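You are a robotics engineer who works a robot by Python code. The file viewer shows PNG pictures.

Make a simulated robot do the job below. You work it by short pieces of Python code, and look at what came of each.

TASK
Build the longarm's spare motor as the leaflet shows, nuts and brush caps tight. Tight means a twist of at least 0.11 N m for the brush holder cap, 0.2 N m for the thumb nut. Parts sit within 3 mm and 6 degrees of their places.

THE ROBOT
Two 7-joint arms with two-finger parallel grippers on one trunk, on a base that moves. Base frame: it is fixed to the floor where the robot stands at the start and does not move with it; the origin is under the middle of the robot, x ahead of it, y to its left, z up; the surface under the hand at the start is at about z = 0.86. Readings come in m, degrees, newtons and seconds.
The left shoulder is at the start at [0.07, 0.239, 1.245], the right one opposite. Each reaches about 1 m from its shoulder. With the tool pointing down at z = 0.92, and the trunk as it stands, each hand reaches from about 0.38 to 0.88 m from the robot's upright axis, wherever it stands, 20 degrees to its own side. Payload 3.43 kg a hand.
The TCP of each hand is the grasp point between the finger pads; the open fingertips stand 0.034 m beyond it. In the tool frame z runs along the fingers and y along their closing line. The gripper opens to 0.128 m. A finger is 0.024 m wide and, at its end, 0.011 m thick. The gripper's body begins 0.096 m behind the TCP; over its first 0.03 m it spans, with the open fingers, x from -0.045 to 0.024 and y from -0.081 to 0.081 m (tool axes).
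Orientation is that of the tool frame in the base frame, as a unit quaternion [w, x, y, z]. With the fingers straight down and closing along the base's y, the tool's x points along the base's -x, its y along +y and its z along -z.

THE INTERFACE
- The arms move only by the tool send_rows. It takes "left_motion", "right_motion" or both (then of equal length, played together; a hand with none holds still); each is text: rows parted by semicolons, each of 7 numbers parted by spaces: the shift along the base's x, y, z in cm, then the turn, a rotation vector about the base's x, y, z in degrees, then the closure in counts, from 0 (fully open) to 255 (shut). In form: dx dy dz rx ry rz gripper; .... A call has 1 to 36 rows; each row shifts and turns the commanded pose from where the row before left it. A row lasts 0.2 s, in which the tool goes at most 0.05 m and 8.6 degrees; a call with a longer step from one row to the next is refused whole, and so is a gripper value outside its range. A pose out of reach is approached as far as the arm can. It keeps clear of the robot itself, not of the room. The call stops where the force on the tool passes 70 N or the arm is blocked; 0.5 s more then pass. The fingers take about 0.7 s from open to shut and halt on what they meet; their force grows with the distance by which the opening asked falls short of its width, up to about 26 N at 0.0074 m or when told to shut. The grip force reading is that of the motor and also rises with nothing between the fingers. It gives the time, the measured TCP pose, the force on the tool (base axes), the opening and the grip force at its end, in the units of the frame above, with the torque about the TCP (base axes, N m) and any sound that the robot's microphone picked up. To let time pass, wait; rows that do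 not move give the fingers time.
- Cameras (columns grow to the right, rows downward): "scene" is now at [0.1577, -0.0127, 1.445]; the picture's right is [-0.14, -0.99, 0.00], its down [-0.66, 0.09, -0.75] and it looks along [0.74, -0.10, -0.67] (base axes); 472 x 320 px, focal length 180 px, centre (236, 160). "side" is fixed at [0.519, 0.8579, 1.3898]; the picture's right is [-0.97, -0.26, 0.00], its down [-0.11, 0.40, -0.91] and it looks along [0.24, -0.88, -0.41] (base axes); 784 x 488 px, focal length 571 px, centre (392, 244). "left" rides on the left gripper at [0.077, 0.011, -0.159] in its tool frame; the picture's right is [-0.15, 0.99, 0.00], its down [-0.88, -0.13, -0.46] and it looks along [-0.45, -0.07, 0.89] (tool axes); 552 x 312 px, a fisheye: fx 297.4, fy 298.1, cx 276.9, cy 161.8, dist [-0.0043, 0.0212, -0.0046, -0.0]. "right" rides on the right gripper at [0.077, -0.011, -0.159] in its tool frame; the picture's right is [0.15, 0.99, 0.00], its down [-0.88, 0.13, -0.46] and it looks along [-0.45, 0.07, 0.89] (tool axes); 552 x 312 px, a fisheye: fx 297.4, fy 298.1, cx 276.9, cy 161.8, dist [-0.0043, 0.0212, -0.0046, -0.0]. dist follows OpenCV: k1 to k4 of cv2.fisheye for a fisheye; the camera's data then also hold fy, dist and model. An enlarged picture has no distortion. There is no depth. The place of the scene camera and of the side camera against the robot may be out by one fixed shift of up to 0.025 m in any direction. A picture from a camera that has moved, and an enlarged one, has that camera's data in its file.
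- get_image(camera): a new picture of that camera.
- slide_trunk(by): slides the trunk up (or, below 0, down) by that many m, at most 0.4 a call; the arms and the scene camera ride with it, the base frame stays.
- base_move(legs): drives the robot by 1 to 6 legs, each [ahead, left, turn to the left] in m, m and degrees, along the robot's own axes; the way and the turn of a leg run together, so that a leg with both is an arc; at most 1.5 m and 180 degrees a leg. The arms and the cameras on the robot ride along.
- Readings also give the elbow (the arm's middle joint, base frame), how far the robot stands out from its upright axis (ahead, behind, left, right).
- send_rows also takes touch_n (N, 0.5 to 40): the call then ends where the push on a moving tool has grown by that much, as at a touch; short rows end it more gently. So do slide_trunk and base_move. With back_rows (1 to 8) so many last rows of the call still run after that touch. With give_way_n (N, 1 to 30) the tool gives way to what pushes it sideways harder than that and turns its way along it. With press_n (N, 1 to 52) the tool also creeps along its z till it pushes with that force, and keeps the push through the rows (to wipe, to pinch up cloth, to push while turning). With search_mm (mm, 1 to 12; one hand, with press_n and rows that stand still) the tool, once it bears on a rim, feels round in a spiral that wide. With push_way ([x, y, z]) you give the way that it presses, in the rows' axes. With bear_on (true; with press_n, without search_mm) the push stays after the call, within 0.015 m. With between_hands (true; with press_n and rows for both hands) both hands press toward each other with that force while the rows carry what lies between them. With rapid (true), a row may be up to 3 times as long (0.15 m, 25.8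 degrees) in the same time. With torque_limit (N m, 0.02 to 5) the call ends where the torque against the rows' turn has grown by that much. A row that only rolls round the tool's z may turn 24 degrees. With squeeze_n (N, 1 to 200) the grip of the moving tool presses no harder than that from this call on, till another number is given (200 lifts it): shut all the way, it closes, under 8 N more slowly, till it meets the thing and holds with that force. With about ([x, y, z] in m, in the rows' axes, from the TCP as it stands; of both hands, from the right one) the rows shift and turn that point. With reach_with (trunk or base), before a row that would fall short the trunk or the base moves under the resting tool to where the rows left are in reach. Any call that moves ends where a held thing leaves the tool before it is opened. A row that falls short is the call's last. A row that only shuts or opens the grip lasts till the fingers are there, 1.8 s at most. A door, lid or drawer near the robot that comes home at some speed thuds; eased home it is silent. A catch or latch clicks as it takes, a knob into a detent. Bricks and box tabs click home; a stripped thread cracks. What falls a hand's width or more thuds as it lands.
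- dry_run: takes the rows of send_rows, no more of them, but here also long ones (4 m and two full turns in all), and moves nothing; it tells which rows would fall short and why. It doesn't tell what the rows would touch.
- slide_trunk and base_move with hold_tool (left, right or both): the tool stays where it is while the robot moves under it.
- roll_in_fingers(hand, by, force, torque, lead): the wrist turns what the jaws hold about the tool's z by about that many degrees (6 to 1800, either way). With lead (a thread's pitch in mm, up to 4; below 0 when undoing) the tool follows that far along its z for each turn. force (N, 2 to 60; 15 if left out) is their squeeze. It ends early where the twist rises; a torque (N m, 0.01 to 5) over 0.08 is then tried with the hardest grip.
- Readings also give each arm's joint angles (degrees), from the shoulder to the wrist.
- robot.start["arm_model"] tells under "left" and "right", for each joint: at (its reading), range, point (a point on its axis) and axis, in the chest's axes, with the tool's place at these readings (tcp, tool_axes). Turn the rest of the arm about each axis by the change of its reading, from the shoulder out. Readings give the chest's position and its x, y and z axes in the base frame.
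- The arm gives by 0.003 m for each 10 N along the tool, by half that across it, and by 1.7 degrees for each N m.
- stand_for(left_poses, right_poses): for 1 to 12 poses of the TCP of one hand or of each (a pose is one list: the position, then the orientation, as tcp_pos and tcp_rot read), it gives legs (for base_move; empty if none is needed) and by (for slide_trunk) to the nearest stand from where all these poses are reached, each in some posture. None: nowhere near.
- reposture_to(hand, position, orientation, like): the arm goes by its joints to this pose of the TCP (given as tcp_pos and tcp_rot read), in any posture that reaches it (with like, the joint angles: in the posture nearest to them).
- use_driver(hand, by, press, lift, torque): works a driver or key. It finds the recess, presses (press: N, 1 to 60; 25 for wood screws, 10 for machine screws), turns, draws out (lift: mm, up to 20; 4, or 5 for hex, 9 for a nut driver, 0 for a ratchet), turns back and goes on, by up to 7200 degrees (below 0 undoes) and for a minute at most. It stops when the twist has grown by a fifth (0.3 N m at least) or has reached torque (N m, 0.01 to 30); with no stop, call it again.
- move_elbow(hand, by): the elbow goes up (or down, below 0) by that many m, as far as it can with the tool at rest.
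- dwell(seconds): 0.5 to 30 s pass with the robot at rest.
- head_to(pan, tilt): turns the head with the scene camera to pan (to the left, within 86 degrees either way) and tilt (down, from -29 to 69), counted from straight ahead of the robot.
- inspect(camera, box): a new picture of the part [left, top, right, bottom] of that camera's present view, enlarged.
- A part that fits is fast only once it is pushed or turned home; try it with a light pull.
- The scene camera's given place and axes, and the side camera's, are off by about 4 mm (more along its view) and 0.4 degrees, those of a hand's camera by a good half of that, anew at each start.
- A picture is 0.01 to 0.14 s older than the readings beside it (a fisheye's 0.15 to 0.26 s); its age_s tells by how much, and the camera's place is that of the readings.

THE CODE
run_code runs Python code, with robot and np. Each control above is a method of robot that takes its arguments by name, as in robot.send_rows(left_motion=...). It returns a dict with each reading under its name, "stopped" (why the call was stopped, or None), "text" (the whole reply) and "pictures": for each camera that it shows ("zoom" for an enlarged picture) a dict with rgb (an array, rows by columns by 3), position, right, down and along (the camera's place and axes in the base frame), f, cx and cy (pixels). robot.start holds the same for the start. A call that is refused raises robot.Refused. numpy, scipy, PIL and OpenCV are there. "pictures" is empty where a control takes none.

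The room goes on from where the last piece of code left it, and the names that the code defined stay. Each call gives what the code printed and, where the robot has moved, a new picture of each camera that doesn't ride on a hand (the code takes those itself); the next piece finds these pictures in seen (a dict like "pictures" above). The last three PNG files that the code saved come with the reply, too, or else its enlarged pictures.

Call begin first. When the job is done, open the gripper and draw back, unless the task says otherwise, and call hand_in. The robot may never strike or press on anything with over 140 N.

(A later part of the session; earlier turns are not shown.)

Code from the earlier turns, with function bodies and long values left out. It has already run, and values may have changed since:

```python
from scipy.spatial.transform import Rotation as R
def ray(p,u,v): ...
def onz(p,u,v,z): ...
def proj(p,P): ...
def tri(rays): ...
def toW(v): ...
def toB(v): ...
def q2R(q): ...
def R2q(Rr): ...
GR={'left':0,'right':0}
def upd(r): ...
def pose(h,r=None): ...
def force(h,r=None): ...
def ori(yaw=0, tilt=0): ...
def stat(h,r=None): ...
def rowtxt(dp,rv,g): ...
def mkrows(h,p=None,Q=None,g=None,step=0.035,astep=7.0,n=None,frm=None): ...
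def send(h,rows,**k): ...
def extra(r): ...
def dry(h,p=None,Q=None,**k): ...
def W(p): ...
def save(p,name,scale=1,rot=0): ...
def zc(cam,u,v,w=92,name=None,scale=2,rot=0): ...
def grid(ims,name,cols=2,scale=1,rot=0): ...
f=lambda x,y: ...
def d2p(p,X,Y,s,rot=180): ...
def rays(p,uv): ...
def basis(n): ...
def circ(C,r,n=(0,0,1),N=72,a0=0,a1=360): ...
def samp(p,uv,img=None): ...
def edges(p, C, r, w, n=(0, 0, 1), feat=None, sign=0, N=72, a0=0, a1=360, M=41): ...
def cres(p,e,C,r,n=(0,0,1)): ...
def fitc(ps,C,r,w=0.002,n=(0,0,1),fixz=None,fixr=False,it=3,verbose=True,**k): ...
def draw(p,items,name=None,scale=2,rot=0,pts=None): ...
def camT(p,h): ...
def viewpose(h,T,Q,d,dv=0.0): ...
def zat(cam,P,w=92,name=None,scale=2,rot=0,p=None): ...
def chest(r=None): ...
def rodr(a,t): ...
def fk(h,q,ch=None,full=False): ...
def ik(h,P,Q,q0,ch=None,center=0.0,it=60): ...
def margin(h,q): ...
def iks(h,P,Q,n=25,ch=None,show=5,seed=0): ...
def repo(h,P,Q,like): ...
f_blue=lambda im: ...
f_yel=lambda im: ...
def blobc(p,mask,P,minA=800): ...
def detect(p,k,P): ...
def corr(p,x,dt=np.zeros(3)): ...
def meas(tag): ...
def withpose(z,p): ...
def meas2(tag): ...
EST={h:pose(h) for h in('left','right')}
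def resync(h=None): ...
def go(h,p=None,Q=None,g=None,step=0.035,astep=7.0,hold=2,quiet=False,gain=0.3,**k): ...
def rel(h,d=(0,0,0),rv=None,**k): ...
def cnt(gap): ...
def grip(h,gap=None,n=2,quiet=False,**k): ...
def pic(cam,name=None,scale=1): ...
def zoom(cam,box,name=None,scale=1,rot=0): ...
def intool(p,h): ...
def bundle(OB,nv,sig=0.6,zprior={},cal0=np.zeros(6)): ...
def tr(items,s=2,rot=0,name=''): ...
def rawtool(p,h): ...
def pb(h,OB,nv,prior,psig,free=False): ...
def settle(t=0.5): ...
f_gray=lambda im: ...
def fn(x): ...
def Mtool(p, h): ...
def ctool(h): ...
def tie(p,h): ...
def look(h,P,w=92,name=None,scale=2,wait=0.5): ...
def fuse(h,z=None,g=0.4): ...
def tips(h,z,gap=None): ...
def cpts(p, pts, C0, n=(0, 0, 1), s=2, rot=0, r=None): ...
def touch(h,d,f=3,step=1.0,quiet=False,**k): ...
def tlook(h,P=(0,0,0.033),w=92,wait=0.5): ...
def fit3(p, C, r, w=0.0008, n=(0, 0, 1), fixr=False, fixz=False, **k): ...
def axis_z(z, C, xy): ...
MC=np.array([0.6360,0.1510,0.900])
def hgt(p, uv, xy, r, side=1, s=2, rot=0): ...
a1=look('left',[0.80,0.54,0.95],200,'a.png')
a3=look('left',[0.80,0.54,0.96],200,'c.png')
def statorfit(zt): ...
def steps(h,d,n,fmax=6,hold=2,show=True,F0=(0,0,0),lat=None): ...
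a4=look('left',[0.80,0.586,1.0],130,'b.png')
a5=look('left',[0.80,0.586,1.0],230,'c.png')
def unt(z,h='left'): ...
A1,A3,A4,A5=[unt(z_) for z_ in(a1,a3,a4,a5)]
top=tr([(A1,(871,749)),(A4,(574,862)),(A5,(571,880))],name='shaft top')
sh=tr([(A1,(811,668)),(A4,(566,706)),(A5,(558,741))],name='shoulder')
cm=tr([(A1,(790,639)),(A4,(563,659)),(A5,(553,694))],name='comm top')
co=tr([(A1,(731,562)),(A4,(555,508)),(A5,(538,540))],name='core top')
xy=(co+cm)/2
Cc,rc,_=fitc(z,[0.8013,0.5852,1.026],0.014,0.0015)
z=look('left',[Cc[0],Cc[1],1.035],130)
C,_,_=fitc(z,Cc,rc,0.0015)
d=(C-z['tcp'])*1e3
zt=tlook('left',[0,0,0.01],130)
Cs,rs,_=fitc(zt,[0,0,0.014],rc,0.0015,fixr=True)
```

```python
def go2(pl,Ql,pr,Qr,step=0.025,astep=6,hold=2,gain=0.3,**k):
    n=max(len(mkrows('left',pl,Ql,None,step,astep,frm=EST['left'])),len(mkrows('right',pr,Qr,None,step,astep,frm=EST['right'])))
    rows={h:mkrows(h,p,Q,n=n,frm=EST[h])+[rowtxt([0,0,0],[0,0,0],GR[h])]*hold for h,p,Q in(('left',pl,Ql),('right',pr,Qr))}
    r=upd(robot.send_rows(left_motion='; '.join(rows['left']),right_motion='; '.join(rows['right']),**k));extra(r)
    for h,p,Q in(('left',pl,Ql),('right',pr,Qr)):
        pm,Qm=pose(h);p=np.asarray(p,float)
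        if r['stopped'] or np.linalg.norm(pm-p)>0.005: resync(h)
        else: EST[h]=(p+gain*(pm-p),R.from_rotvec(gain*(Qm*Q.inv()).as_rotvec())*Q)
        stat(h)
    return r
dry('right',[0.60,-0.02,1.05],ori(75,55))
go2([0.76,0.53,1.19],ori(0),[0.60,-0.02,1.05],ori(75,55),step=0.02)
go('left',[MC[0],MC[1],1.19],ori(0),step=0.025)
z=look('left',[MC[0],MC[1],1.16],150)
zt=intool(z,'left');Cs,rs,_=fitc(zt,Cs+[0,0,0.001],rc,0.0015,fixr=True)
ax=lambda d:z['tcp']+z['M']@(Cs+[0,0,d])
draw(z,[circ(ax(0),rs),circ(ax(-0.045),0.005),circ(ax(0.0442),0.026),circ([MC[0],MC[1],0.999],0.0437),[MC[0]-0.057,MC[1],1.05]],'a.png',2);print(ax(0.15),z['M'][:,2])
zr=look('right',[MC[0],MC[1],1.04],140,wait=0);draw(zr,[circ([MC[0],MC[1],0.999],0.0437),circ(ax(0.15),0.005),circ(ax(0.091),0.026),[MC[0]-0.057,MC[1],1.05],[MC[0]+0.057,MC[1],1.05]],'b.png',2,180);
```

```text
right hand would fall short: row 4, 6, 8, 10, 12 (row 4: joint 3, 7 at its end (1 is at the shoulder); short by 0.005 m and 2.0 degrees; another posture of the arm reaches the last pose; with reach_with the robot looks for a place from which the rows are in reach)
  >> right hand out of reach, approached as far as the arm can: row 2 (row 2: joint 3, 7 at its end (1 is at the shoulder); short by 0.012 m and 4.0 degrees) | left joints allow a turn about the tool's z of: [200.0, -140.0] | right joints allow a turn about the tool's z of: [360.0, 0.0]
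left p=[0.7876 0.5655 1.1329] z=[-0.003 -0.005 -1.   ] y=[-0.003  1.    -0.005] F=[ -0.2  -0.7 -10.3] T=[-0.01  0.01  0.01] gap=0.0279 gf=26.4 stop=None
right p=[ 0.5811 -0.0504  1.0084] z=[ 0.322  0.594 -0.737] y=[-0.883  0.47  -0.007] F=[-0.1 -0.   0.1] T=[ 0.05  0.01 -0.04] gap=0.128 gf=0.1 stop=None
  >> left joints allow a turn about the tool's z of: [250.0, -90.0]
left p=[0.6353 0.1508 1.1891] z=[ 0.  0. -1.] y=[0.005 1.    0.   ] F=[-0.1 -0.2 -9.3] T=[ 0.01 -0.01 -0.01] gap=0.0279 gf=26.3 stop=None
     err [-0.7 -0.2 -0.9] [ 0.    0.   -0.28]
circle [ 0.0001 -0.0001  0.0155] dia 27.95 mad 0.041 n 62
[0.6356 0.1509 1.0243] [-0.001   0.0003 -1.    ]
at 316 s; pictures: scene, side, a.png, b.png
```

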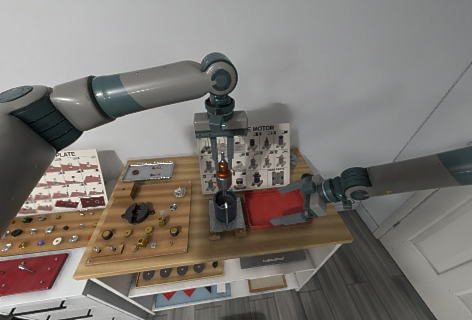

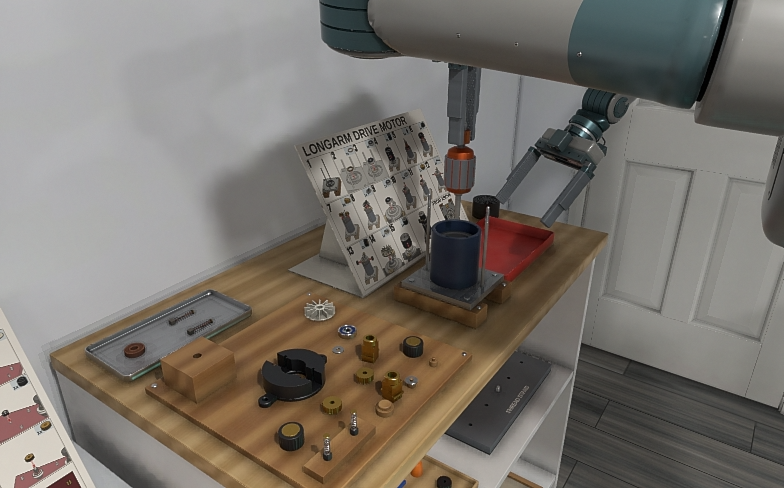

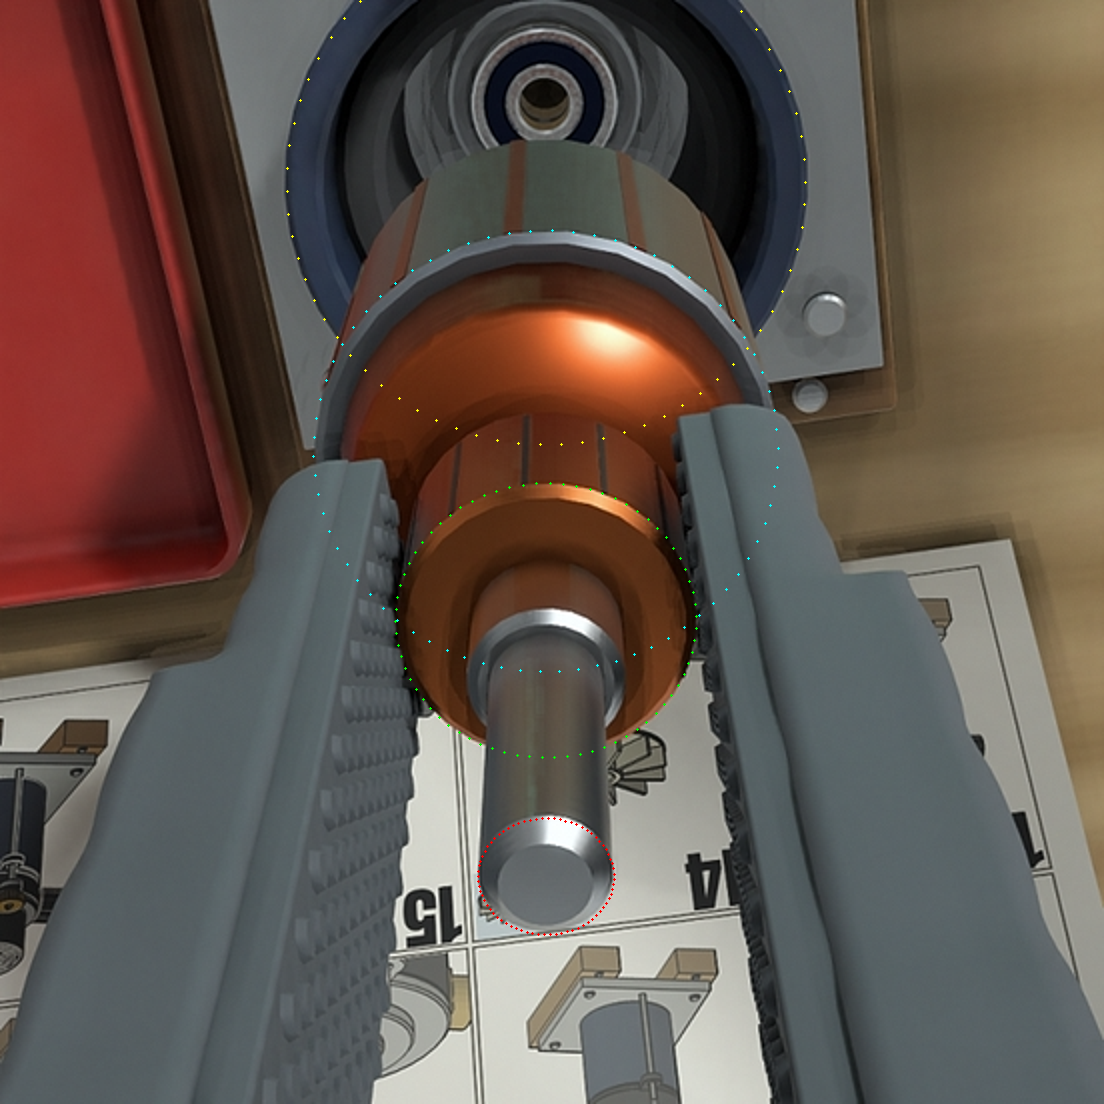

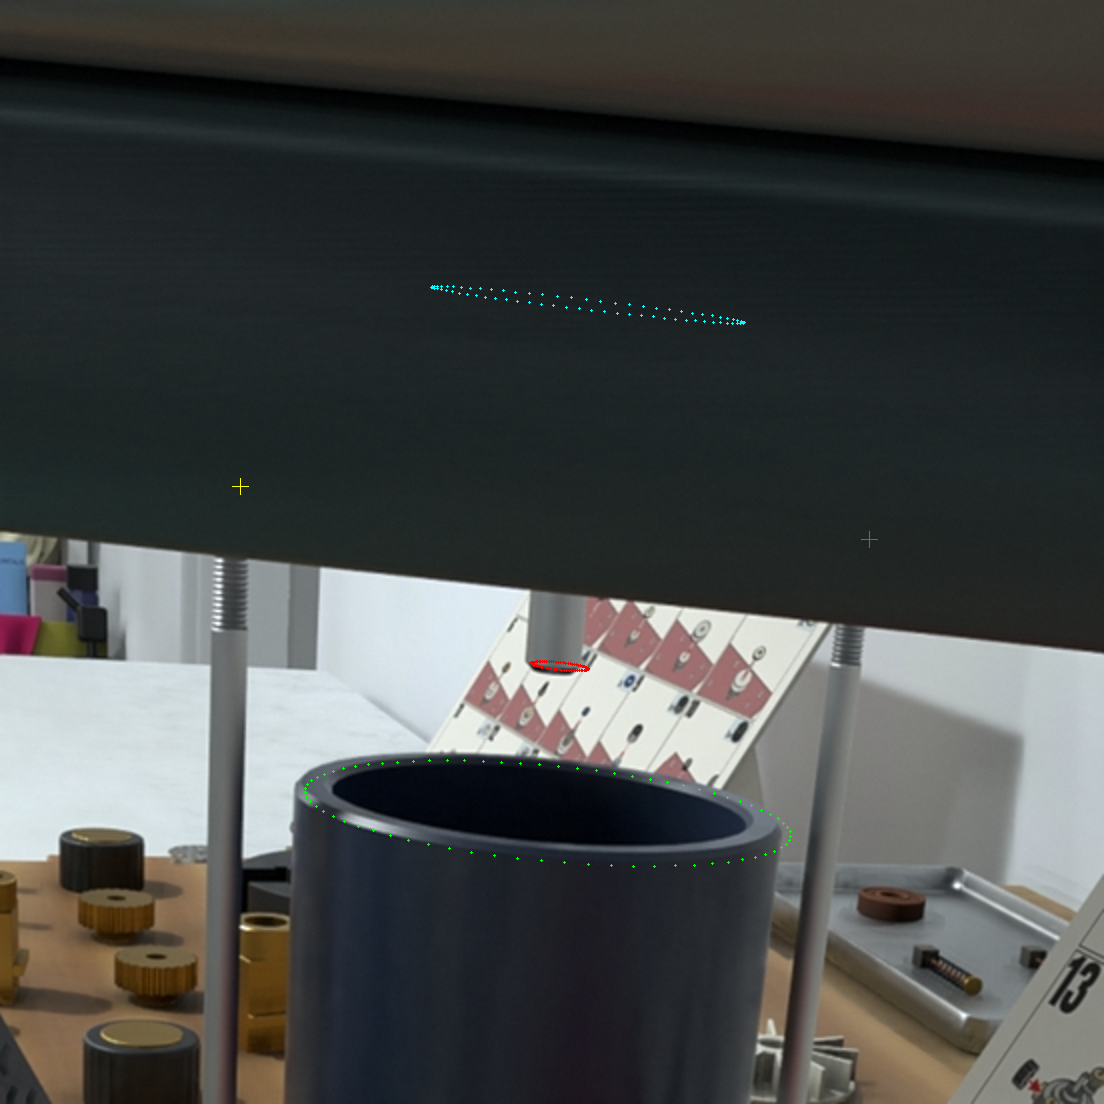

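```python
r=touch('left',[0.2,0,-95],5,4)
z=look('left',[MC[0],MC[1],1.03],170)
zt=intool(z,'left');Cs,rs,_=fitc(zt,Cs,rc,0.001,fixr=True)
C3,r3,_=fitc(z,[MC[0],MC[1],0.9985],0.0437,0.001,fixr=True,fixz=True,a0=70,a1=290)
draw(z,[circ(ax(0),rs),circ(ax(-0.045),0.005),circ(ax(0.0442),0.026),circ(C3,r3),[MC[0]-0.057,MC[1],1.05]],'a.png',2);print(ax(0.15),z['M'][:,2],(z['tcp_pic']-z['tcp'])*1e3)
zr=look('right',[MC[0],MC[1],1.0],140,wait=0);draw(zr,[circ([MC[0],MC[1],0.999],0.0437),circ(ax(0.044),0.026),[MC[0]-0.057,MC[1],1.0],[MC[0]+0.057,MC[1],1.0]],'b.png',2,180);
```

```text
touch: none 
left p=[0.6363 0.1519 1.0925] z=[ 0.  0. -1.] y=[0.005 1.    0.   ] F=[ 0.4 -0.4 -9.7] T=[-0.01 -0.01  0.  ] gap=0.0279 gf=26.5 stop=None
circle [ 0.0001 -0.0001  0.0154] dia 27.95 mad 0.056 n 64
circle [0.6354 0.1503 0.9985] dia 87.4 mad 0.209 n 60
[0.6359 0.1511 0.9293] [-0.0003  0.0017 -1.    ] [-0.397   1.5086 -3.4744]
at 322 s; pictures: scene, side, a.png, b.png
```

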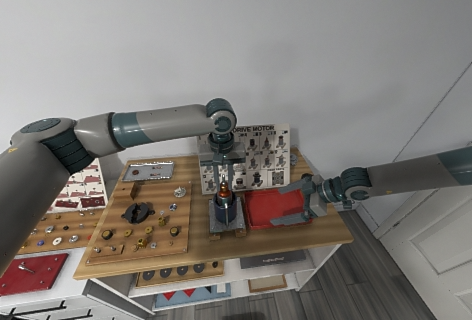

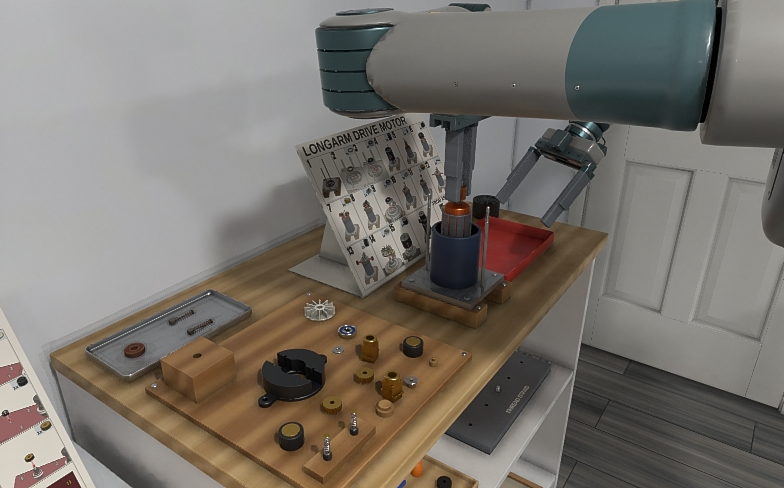

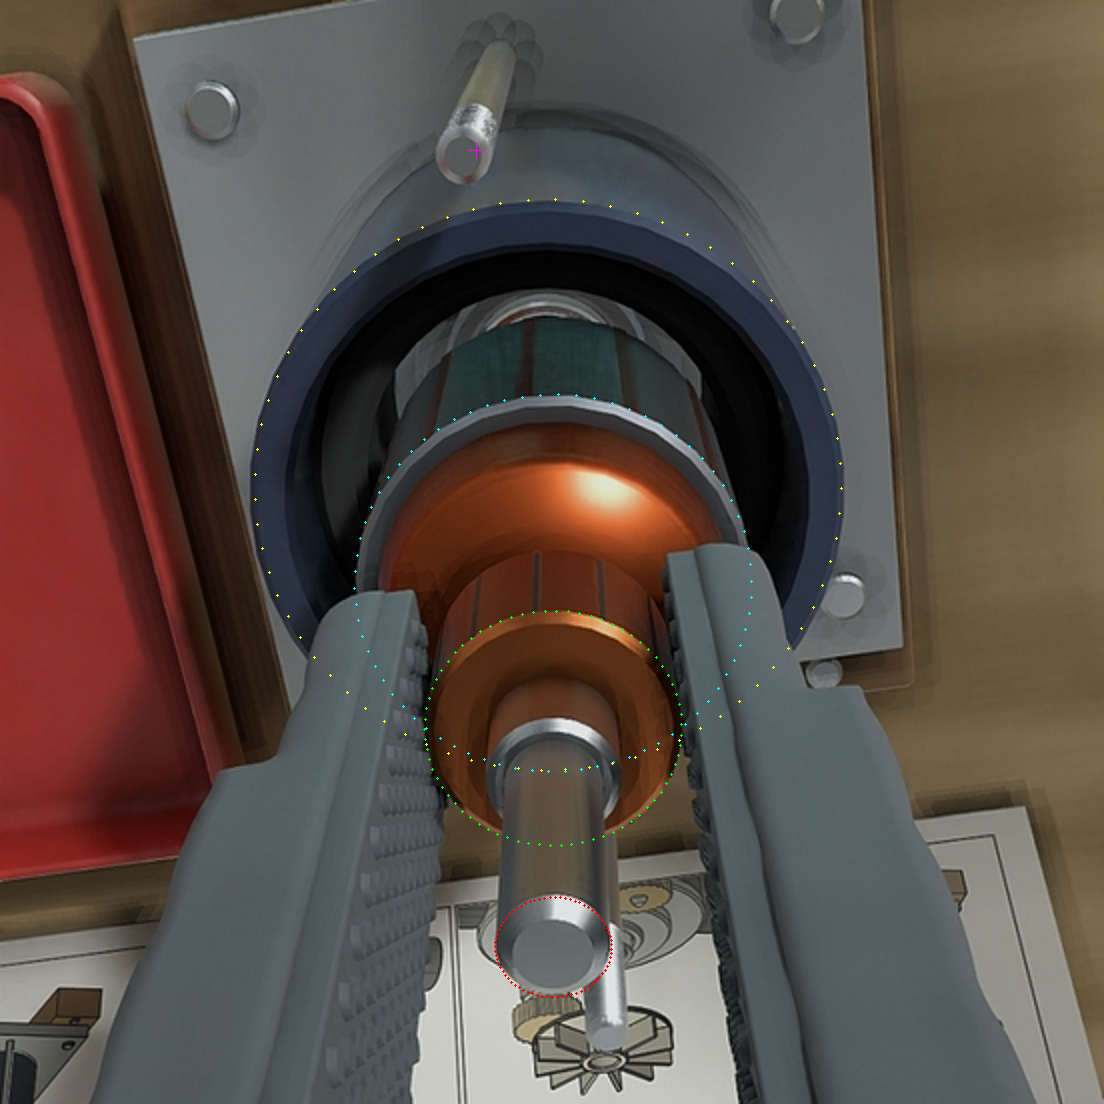

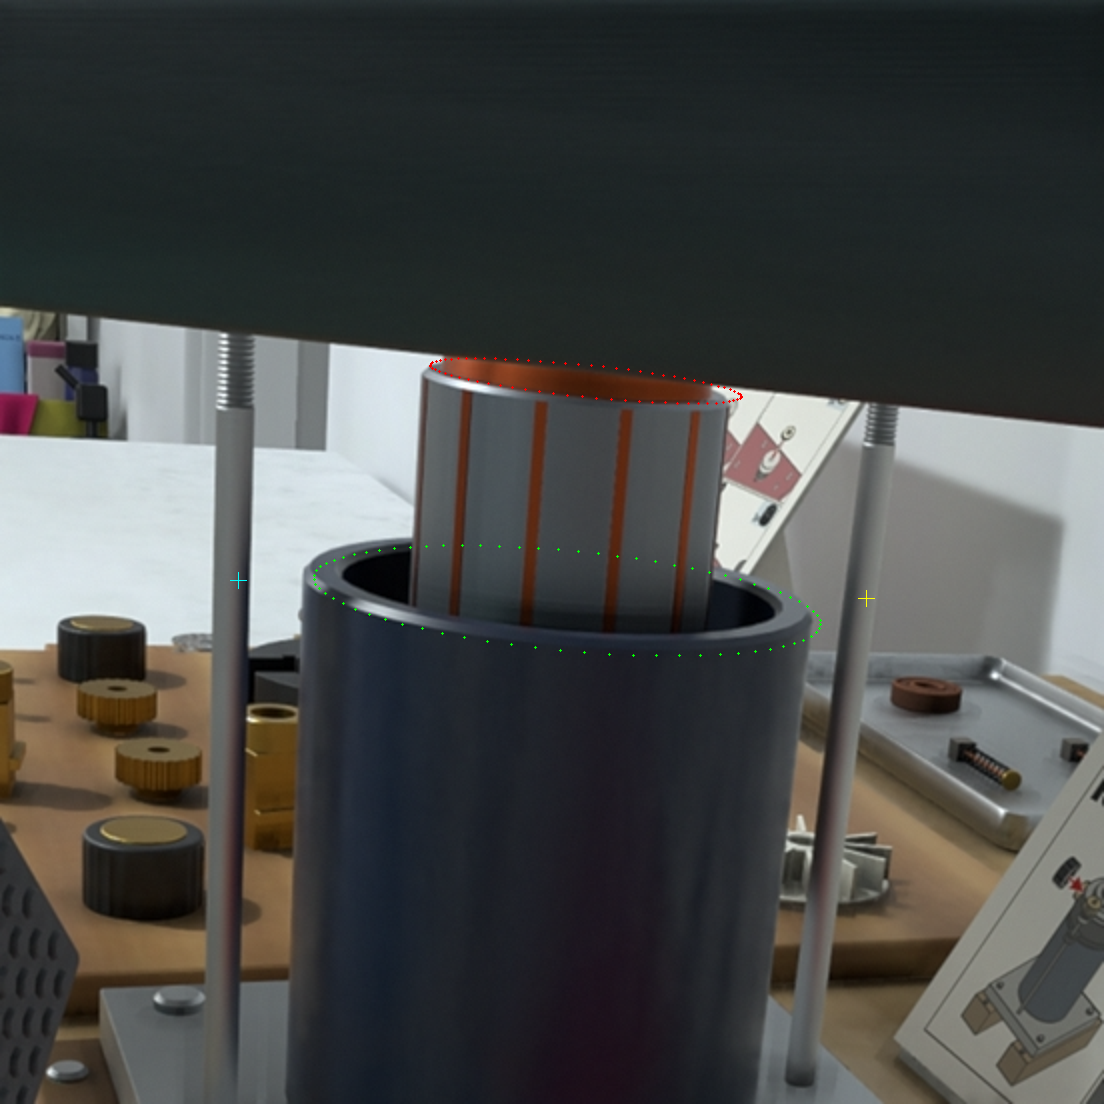

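```python
EST['left']=(EST['left'][0]+np.array([0,0.001,-0.0025]),EST['left'][1])
rel('left',[0,-1.0,-8],step=0.004,quiet=True)
o=steps('left',[0,0,-2],12,5,F0=[0,0,-9.3],lat=5)
```

```text
0 cmd [ 636.   150.9 1082.2] meas [ 635.1  150.9 1082.2] F [ 0.  -0.  -9.3] T [ 0.04 -0.01  0.03]  
1 cmd [ 636.   150.9 1080.2] meas [ 635.1  151.7 1079.6] F [ 0.1  0.6 -9.1] T [-0.02 -0.02 -0.01]  
2 cmd [ 636.   150.9 1078.2] meas [ 635.7  150.1 1077.5] F [ 0.4  0.5 -9.4] T [0.01 0.01 0.01]  
3 cmd [ 636.   150.9 1076.2] meas [ 635.2  150.5 1076.8] F [ 0.3  0.3 -9.4] T [ 0.04 -0.03  0.01]  
4 cmd [ 636.   150.9 1074.2] meas [ 635.5  151.4 1074. ] F [-0.1  0.1 -9.7] T [-0.04 -0.    0.02]  
5 cmd [ 636.   150.9 1072.2] meas [ 635.2  150.4 1071.6] F [-0.2 -0.1 -9.7] T [-0.01  0.01 -0.02]  
6 cmd [ 636.   150.9 1070.2] meas [ 635.8  151.8 1071.1] F [-0.3  0.4 -9.8] T [ 0.01 -0.04  0.03]  
7 cmd [ 636.   150.9 1068.2] meas [ 635.8  150.8 1068.4] F [ 0.   0.1 -9.4] T [ 0.01 -0.01  0.02]  
8 cmd [ 636.   150.9 1066.2] meas [ 635.5  151.5 1065.7] F [ 0.3 -0.  -9. ] T [ 0.03 -0.01  0.  ]  
9 cmd [ 636.   150.9 1064.2] meas [ 637.3  150.2 1064.1] F [ 0.1 -0.1 -9.1] T [-0.01  0.04 -0.04]  
10 cmd [ 636.   150.9 1062.2] meas [ 636.4  151.6 1060.4] F [ 0.1  0.1 -9.4] T [ 0.02  0.02 -0.05]  
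11 cmd [ 636.   150.9 1060.2] meas [ 636.3  150.4 1059.7] F [ 0.5  0.4 -9.4] T [-0.02 -0.03  0.04]
at 332 s; pictures: scene, side
```

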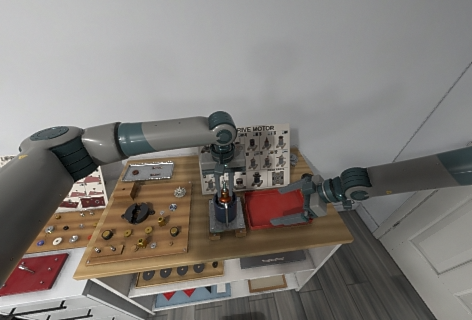

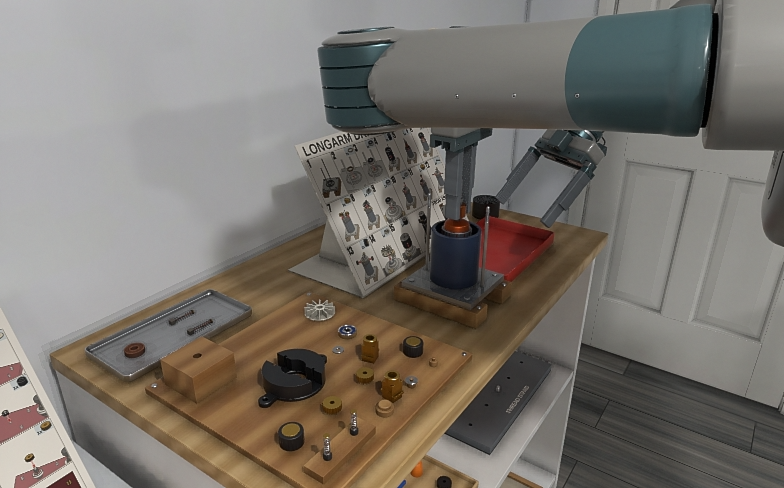

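```python
o=steps('left',[0,0,-3],5,3,F0=[0,0,-9.3],lat=5)
o=steps('left',[0,0,-1.5],10,11,F0=[0,0,-9.3],lat=5)
z=look('left',[MC[0],MC[1],1.01],170,'a.png')
zt=intool(z,'left');Cs,rs,_=fitc(zt,Cs,rc,0.001,fixr=True);print(pose('left')[0][2]-Cs[2])
```

```text
0 cmd [ 636.   150.9 1057.2] meas [ 634.9  152.1 1056.6] F [ 0.5 -0.2 -9.2] T [ 0.02 -0.07  0.03]  
1 cmd [ 636.   150.9 1054.2] meas [ 635.7  150.5 1052.9] F [-0.4  0.1 -9.3] T [-0.01 -0.03 -0.01]  
2 cmd [ 636.   150.9 1051.2] meas [ 636.6  150.9 1050.7] F [-0.   0.  -9.2] T [-0.01 -0.01  0.02]  
3 cmd [ 636.   150.9 1048.2] meas [ 636.2  150.9 1047.9] F [ 0.4  0.3 -9.4] T [-0.01 -0.01 -0.01]  
4 cmd [ 636.   150.9 1045.2] meas [ 637.   150.9 1044.5] F [ 0.   0.4 -9.6] T [-0.06  0.07  0.01]  
0 cmd [ 636.   150.9 1043.7] meas [ 636.7  149.8 1044.6] F [-0.1 -0.1 -9.4] T [ 0.01 -0.02  0.01]  
1 cmd [ 636.   150.9 1042.2] meas [ 635.7  150.7 1041.8] F [-0.1  0.1 -9.6] T [ 0.02  0.01 -0.01]  
2 cmd [ 636.   150.9 1040.7] meas [ 636.3  149.7 1040.7] F [-0.   0.4 -9.5] T [ 0.04 -0.01  0.07]  
3 cmd [ 636.   150.9 1039.2] meas [ 637.   150.9 1038.8] F [-0.2 -0.1 -8.6] T [-0.02 -0.02  0.  ]  
4 cmd [ 636.   150.9 1037.7] meas [ 636.7  151.  1038.7] F [ 0.6 -0.  -6.6] T [-0.02 -0.07  0.02]  
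5 cmd [ 636.   150.9 1036.2] meas [ 636.9  150.8 1038.7] F [-0.1 -0.2 -1.6] T [0.01 0.   0.  ]  
6 cmd [ 636.   150.9 1034.7] meas [ 635.8  151.7 1039.6] F [ 0.5 -1.4  1.9] T [-0.11  0.03 -0.02]  
circle [ 0.0001 -0.0001  0.0152] dia 27.95 mad 0.042 n 63
1.0244282465183994
at 341 s; pictures: scene, side, a.png
```

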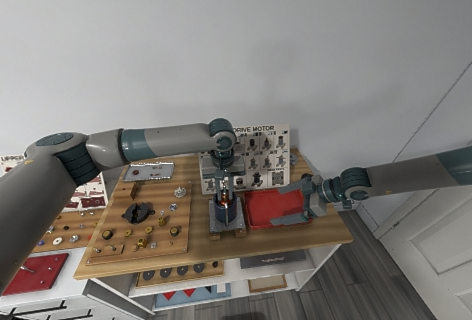

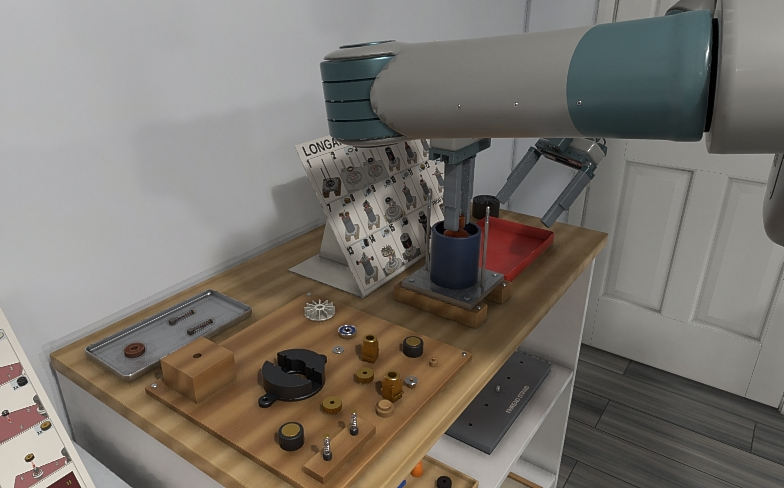

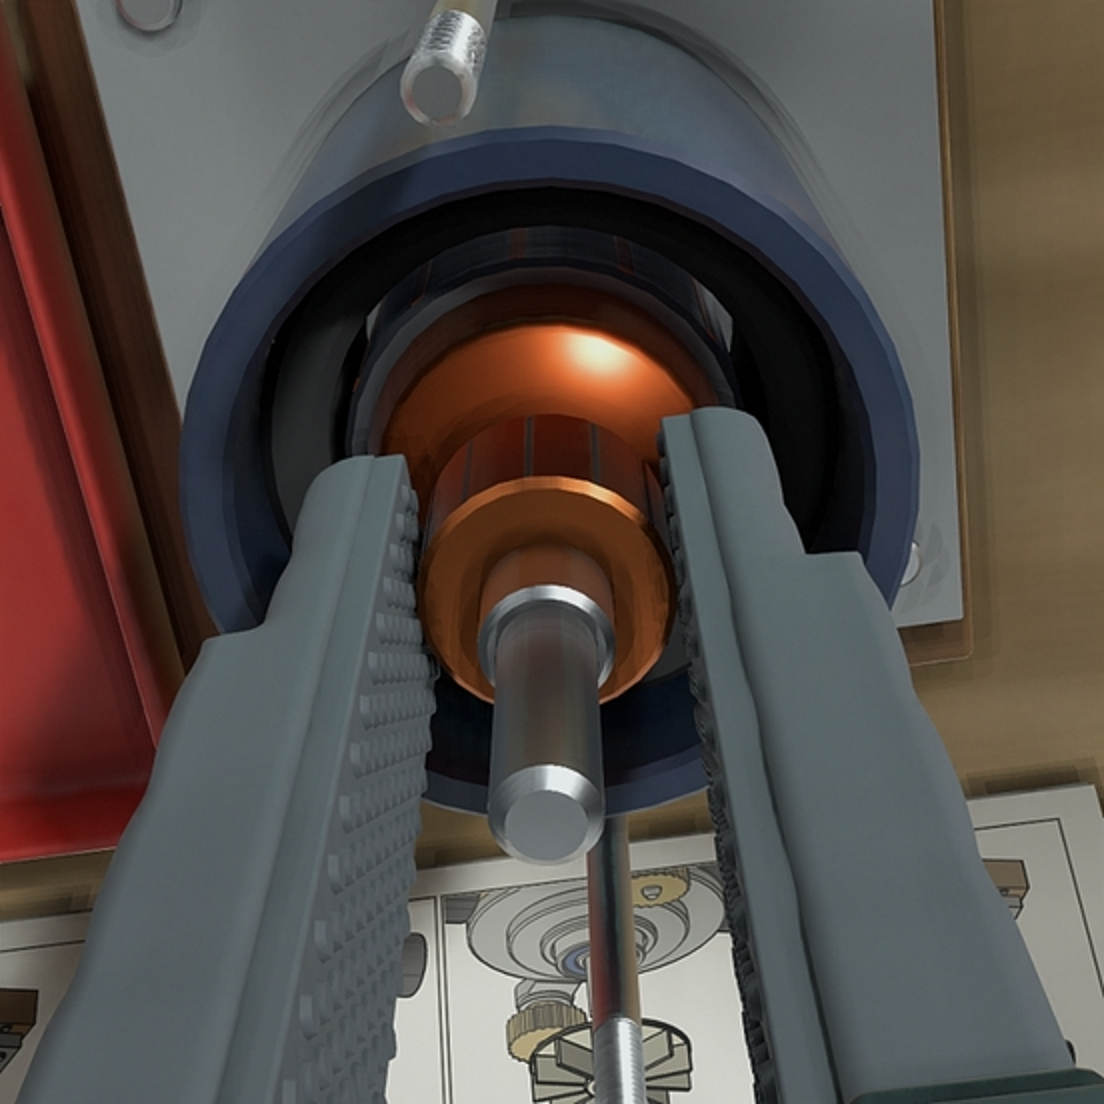

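```python
grip('left',0.05,n=5)
EST['left']=(EST['left'][0],EST['left'][1])
go('left',[MC[0],MC[1],1.125],ori(0),step=0.012,gain=0.5)
z=look('left',[MC[0],MC[1],1.03],150)
draw(z,[circ([MC[0],MC[1],1.024],0.014),circ([MC[0],MC[1],1.0685],0.005),circ([MC[0],MC[1],0.9985],0.0437),[MC[0]-0.057,MC[1],1.05]],'a.png',2);print((z['tcp_pic']-z['tcp'])*1e3)
go('left',[0.62,0.35,1.125],ori(0),g=0,quiet=True)
go('left',[0.665,0.516,1.0],ori(0),quiet=True)
c1=look('left',[0.69,0.516,0.885],160,'b.png')
go('left',[0.69,0.53,1.0],ori(-90,0),quiet=True)
c2=look('left',[0.69,0.516,0.885],160,'c.png')
```

```text
>> left joints allow a turn about the tool's z of: [250.0, -90.0]
left p=[0.6356 0.1515 1.0399] z=[ 0.  0. -1.] y=[0.003 1.    0.   ] F=[-0.2 -0.2 -1.3] T=[-0.04  0.01  0.02] gap=0.0506 gf=0.1 stop=None
  >> left joints allow a turn about the tool's z of: [250.0, -90.0]
left p=[0.6367 0.1509 1.126 ] z=[ 0.  0. -1.] y=[0.003 1.    0.   ] F=[-0.2  0.   0.2] T=[-0.    0.01  0.01] gap=0.0506 gf=0.0 stop=None
     err [ 0.7 -0.1  1. ] [ 0.    0.   -0.15]
[-0.5593 -0.3356 -1.2079]
at 354 s; pictures: scene, side, a.png, b.png, c.png
```

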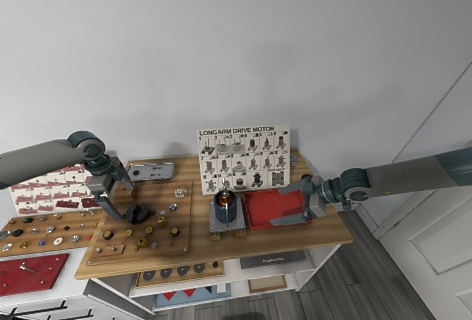

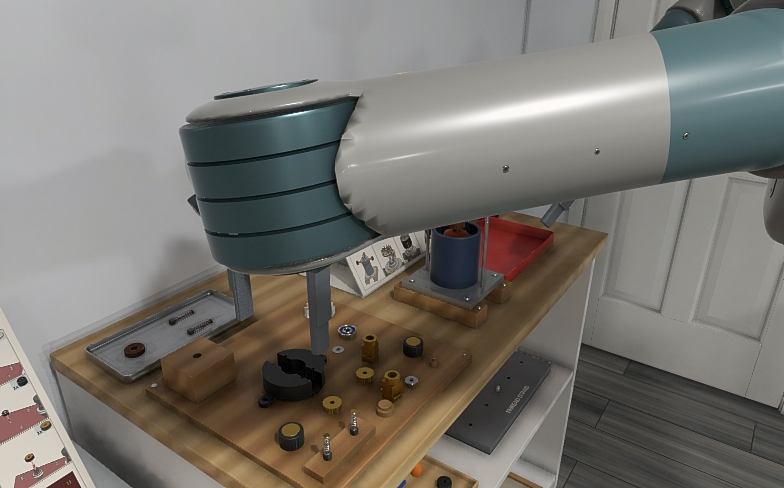

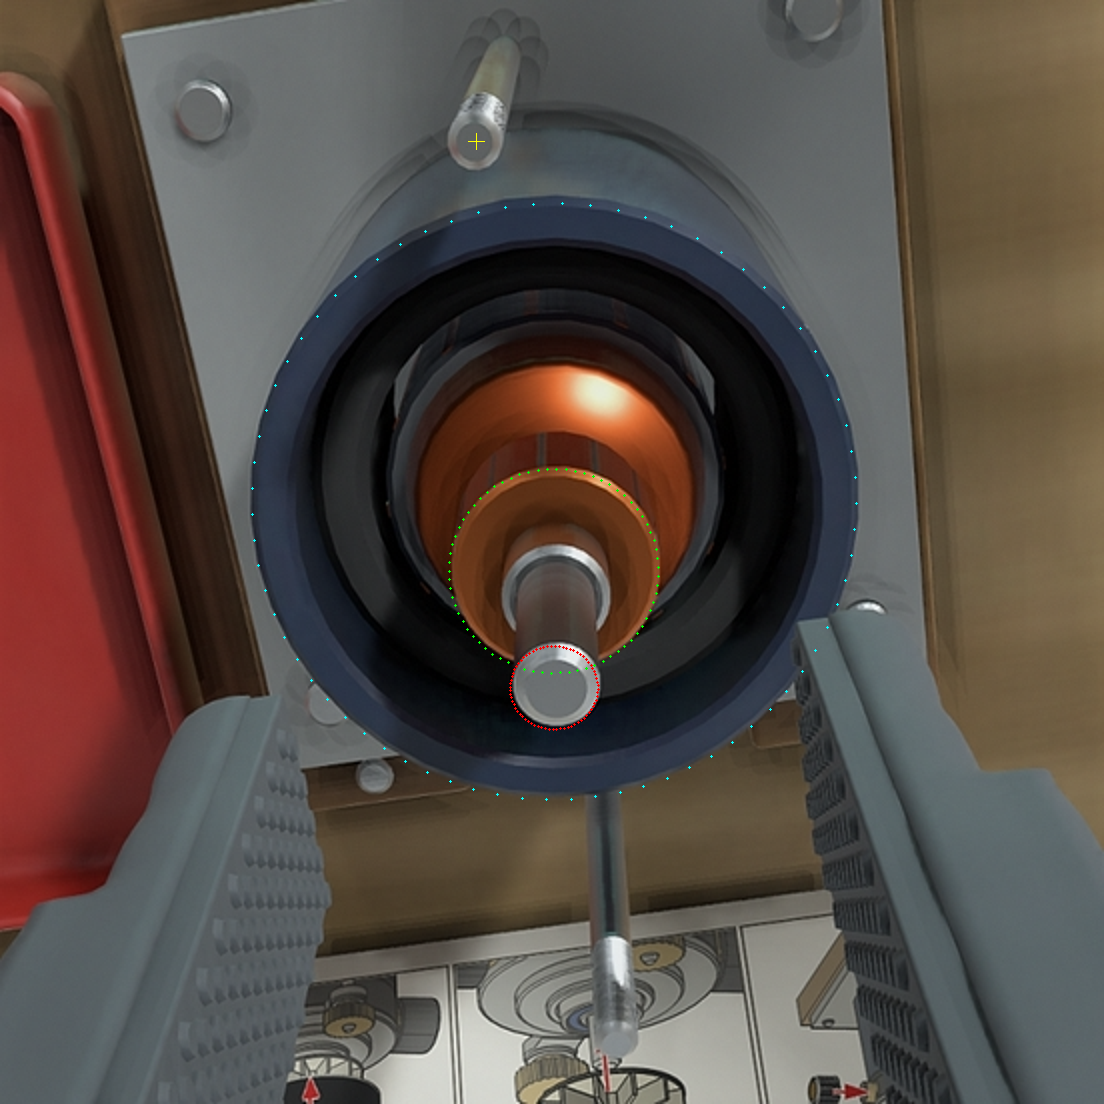

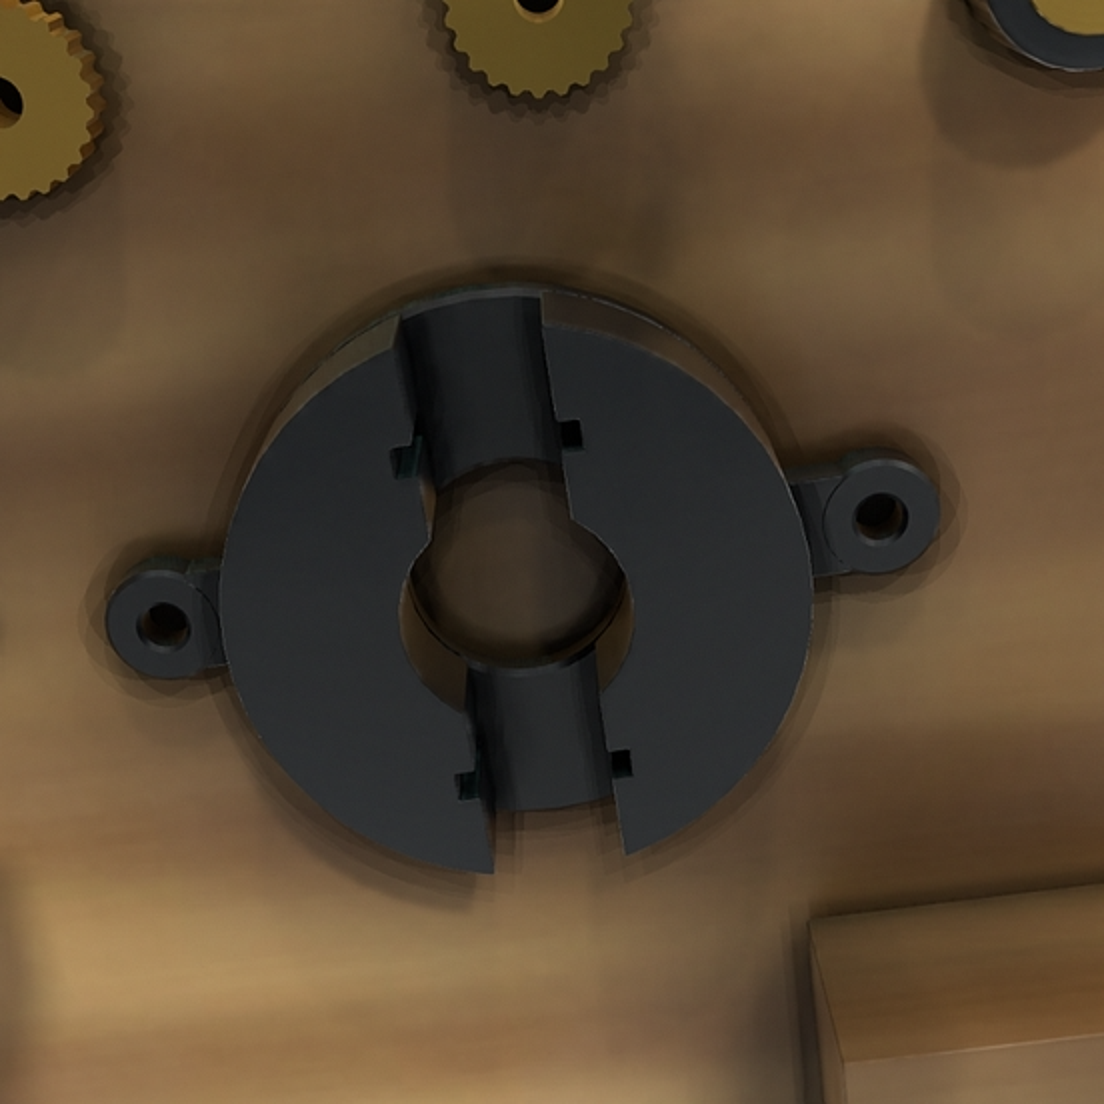

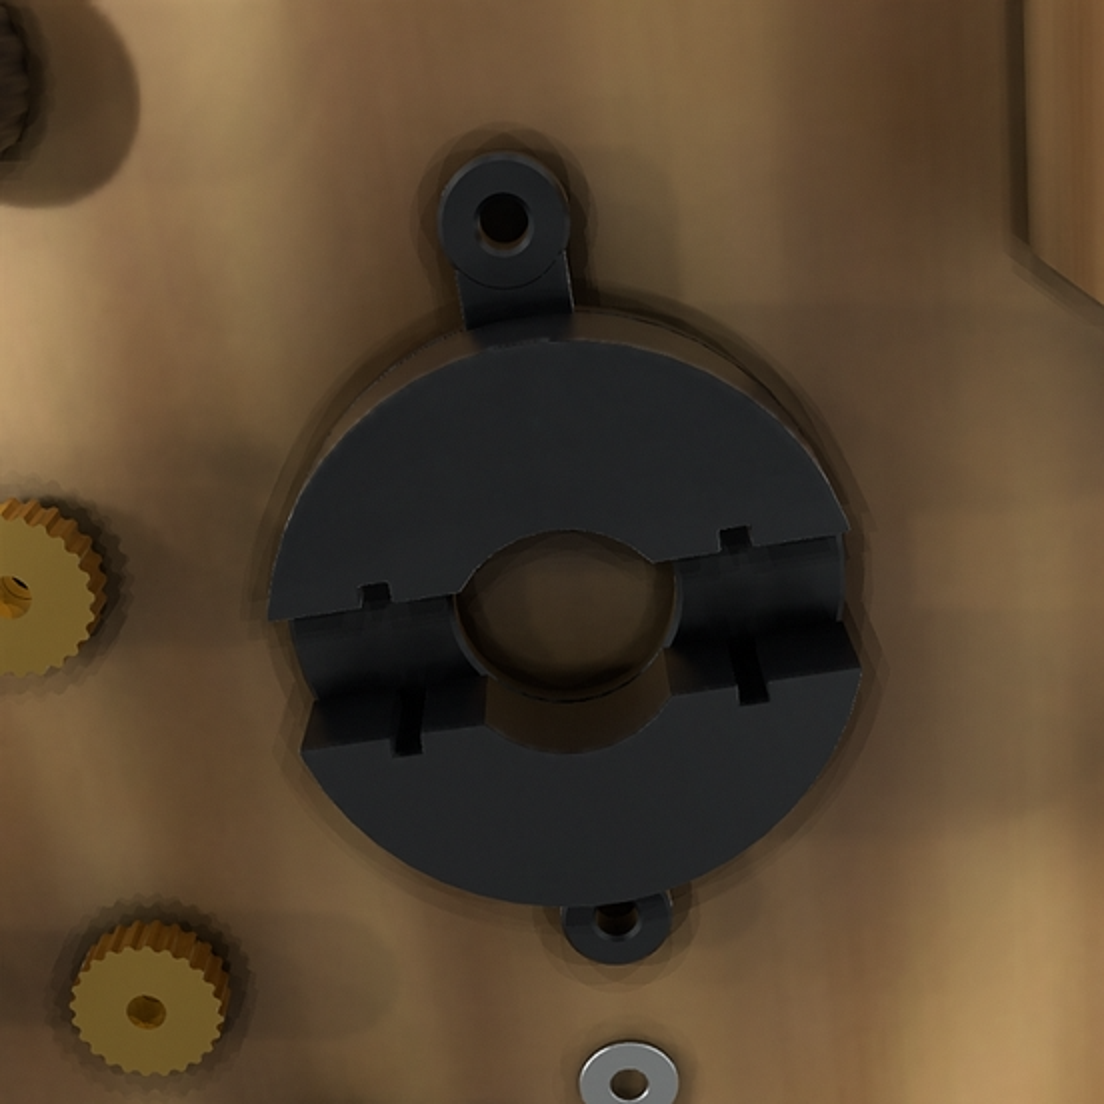

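```python
for z_ in(c1,c2): print((z_['tcp_pic']-z_['tcp'])*1e3)
CF={}
for k,(a,b) in {'earL':((881,518),(503,223)),'earR':((164,625),(617,921)),'NL':((543,324),(268,620)),'NR':((393,347),(302,752)),'FL':((626,855),(848,529)),'FR':((493,875),(860,667)),
 'gNL1':((580,420),(362,586)),'gNL2':((583,447),(388,582)),'gFL1':((631,749),(721,529)),'gFL2':((633,777),(747,525)),'gNR1':((390,449),(394,757)),'gNR2':((394,478),(421,754)),'gFR1':((454,774),(744,705)),'gFR2':((457,801),(769,702)),
 'iNL':((570,518),(459,594)),'iFL':((603,696),(652,564)),'iNR':((429,540),(487,725)),'iFR':((464,713),(669,694)),'floorN':((520,458),(466,645)),'floorF':((530,668),(680,610))}.items():
    CF[k]=tr([(c1,a),(c2,b)],name=k)
cc=(CF['NL']+CF['NR']+CF['FL']+CF['FR'])/4;print(cc)
d=CF['earL']-CF['earR'];print('ears',np.linalg.norm(d),np.degrees(np.arctan2(d[1],d[0])),(CF['earL']+CF['earR'])/2)
for a,b in(('NL','FL'),('NR','FR')):
    d=CF[b]-CF[a];print(np.linalg.norm(d),np.degrees(np.arctan2(d[1],d[0])))
cpts(c1,[(853,518),(909,518),(881,491),(881,546)],CF['earL'][2]);cpts(c2,[(478,219),(529,219),(503,194),(503,245)],CF['earL'][2]-0.001)
```

```text
[ 0.1005 -0.9753  1.0763]
[-0.0123 -2.2049 -0.7517]
earL [690.4 567.8 878.1] [0.16 0.16]
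earR [692.  453.2 879. ] [0.35 0.35]
NL [648.5 520.4 897.3] [0.16 0.16]
NR [648.9 499.1 897. ] [0.15 0.15]
FL [733.7 521.8 896.9] [0.15 0.15]
FR [734.  500.5 897.4] [0.23 0.23]
gNL1 [662.9 523.6 896.7] [0.04 0.04]
gNL2 [666.8 523.6 896.7] [0.05 0.05]
gFL1 [715.5 524.6 896.7] [0.1 0.1]
gFL2 [719.4 524.6 897.9] [0.33 0.33]
gNR1 [662.8 496.4 897.8] [0.07 0.07]
gNR2 [667.  496.3 897.9] [0.14 0.14]
gFR1 [716.2 496.7 896.2] [0.18 0.18]
gFR2 [720.1 496.9 897.3] [0.18 0.18]
iNL [676.8 520.4 897.3] [0.11 0.11]
iFL [705.1 521.5 898.7] [0.08 0.08]
iNR [677.5 499.4 897. ] [0.11 0.11]
iFR [705.4 500.3 897.2] [0.14 0.14]
floorN [673.2 511.  884.9] [3.59 3.59]
floorF [707.8 508.9 880.8] [1.71 1.71]
[0.6913 0.5105 0.8971]
ears 0.11455602819026334 90.78677166264706 [0.6912 0.5105 0.8786]
0.08526310215096705 0.892211627533735
0.0850979385682758 0.8999588171323191
pts circle [690.59 567.63 878.12] dia 8.85 res [-0.07 -0.07  0.07  0.07]
pts circle [690.39 568.2  877.12] dia 7.15 res [ 0.08  0.08 -0.08 -0.08]
at 354 s; pictures: none, as the robot has not moved
```

```python
Qc=ori(-90+0.88)
go('left',[0.6913,0.5105,0.945],Qc,g=cnt(0.100),step=0.015,gain=0.5)
z=look('left',[0.6913,0.5105,0.89],200)
Cc,rc_,_=fitc(z,[0.6913,0.5105,0.897],0.0438,0.0015)
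draw(z,[circ(Cc,rc_)]+tips('left',z)+[CF['earL']+Cc-cc],'a.png',2);print((Cc-z['tcp'])*1e3,(z['tcp_pic']-z['tcp'])*1e3)
```

```text
>> left joints allow a turn about the tool's z of: [130.0, -220.0]
left p=[0.6928 0.5092 0.9457] z=[ 0.001 -0.003 -1.   ] y=[1.    0.021 0.   ] F=[ 0.2 -0.2 -0.2] T=[-0.    0.01 -0.03] gap=0.0999 gf=0.0 stop=None
     err [ 1.5 -1.3  0.7] [-0.16 -0.03  0.32]
circle [0.6911 0.5102 0.897 ] dia 87.95 mad 0.064 n 66
[ -0.9388   0.3518 -48.35  ] [ 0.917  -0.1464  0.825 ]
at 356 s; pictures: scene, side, a.png
```

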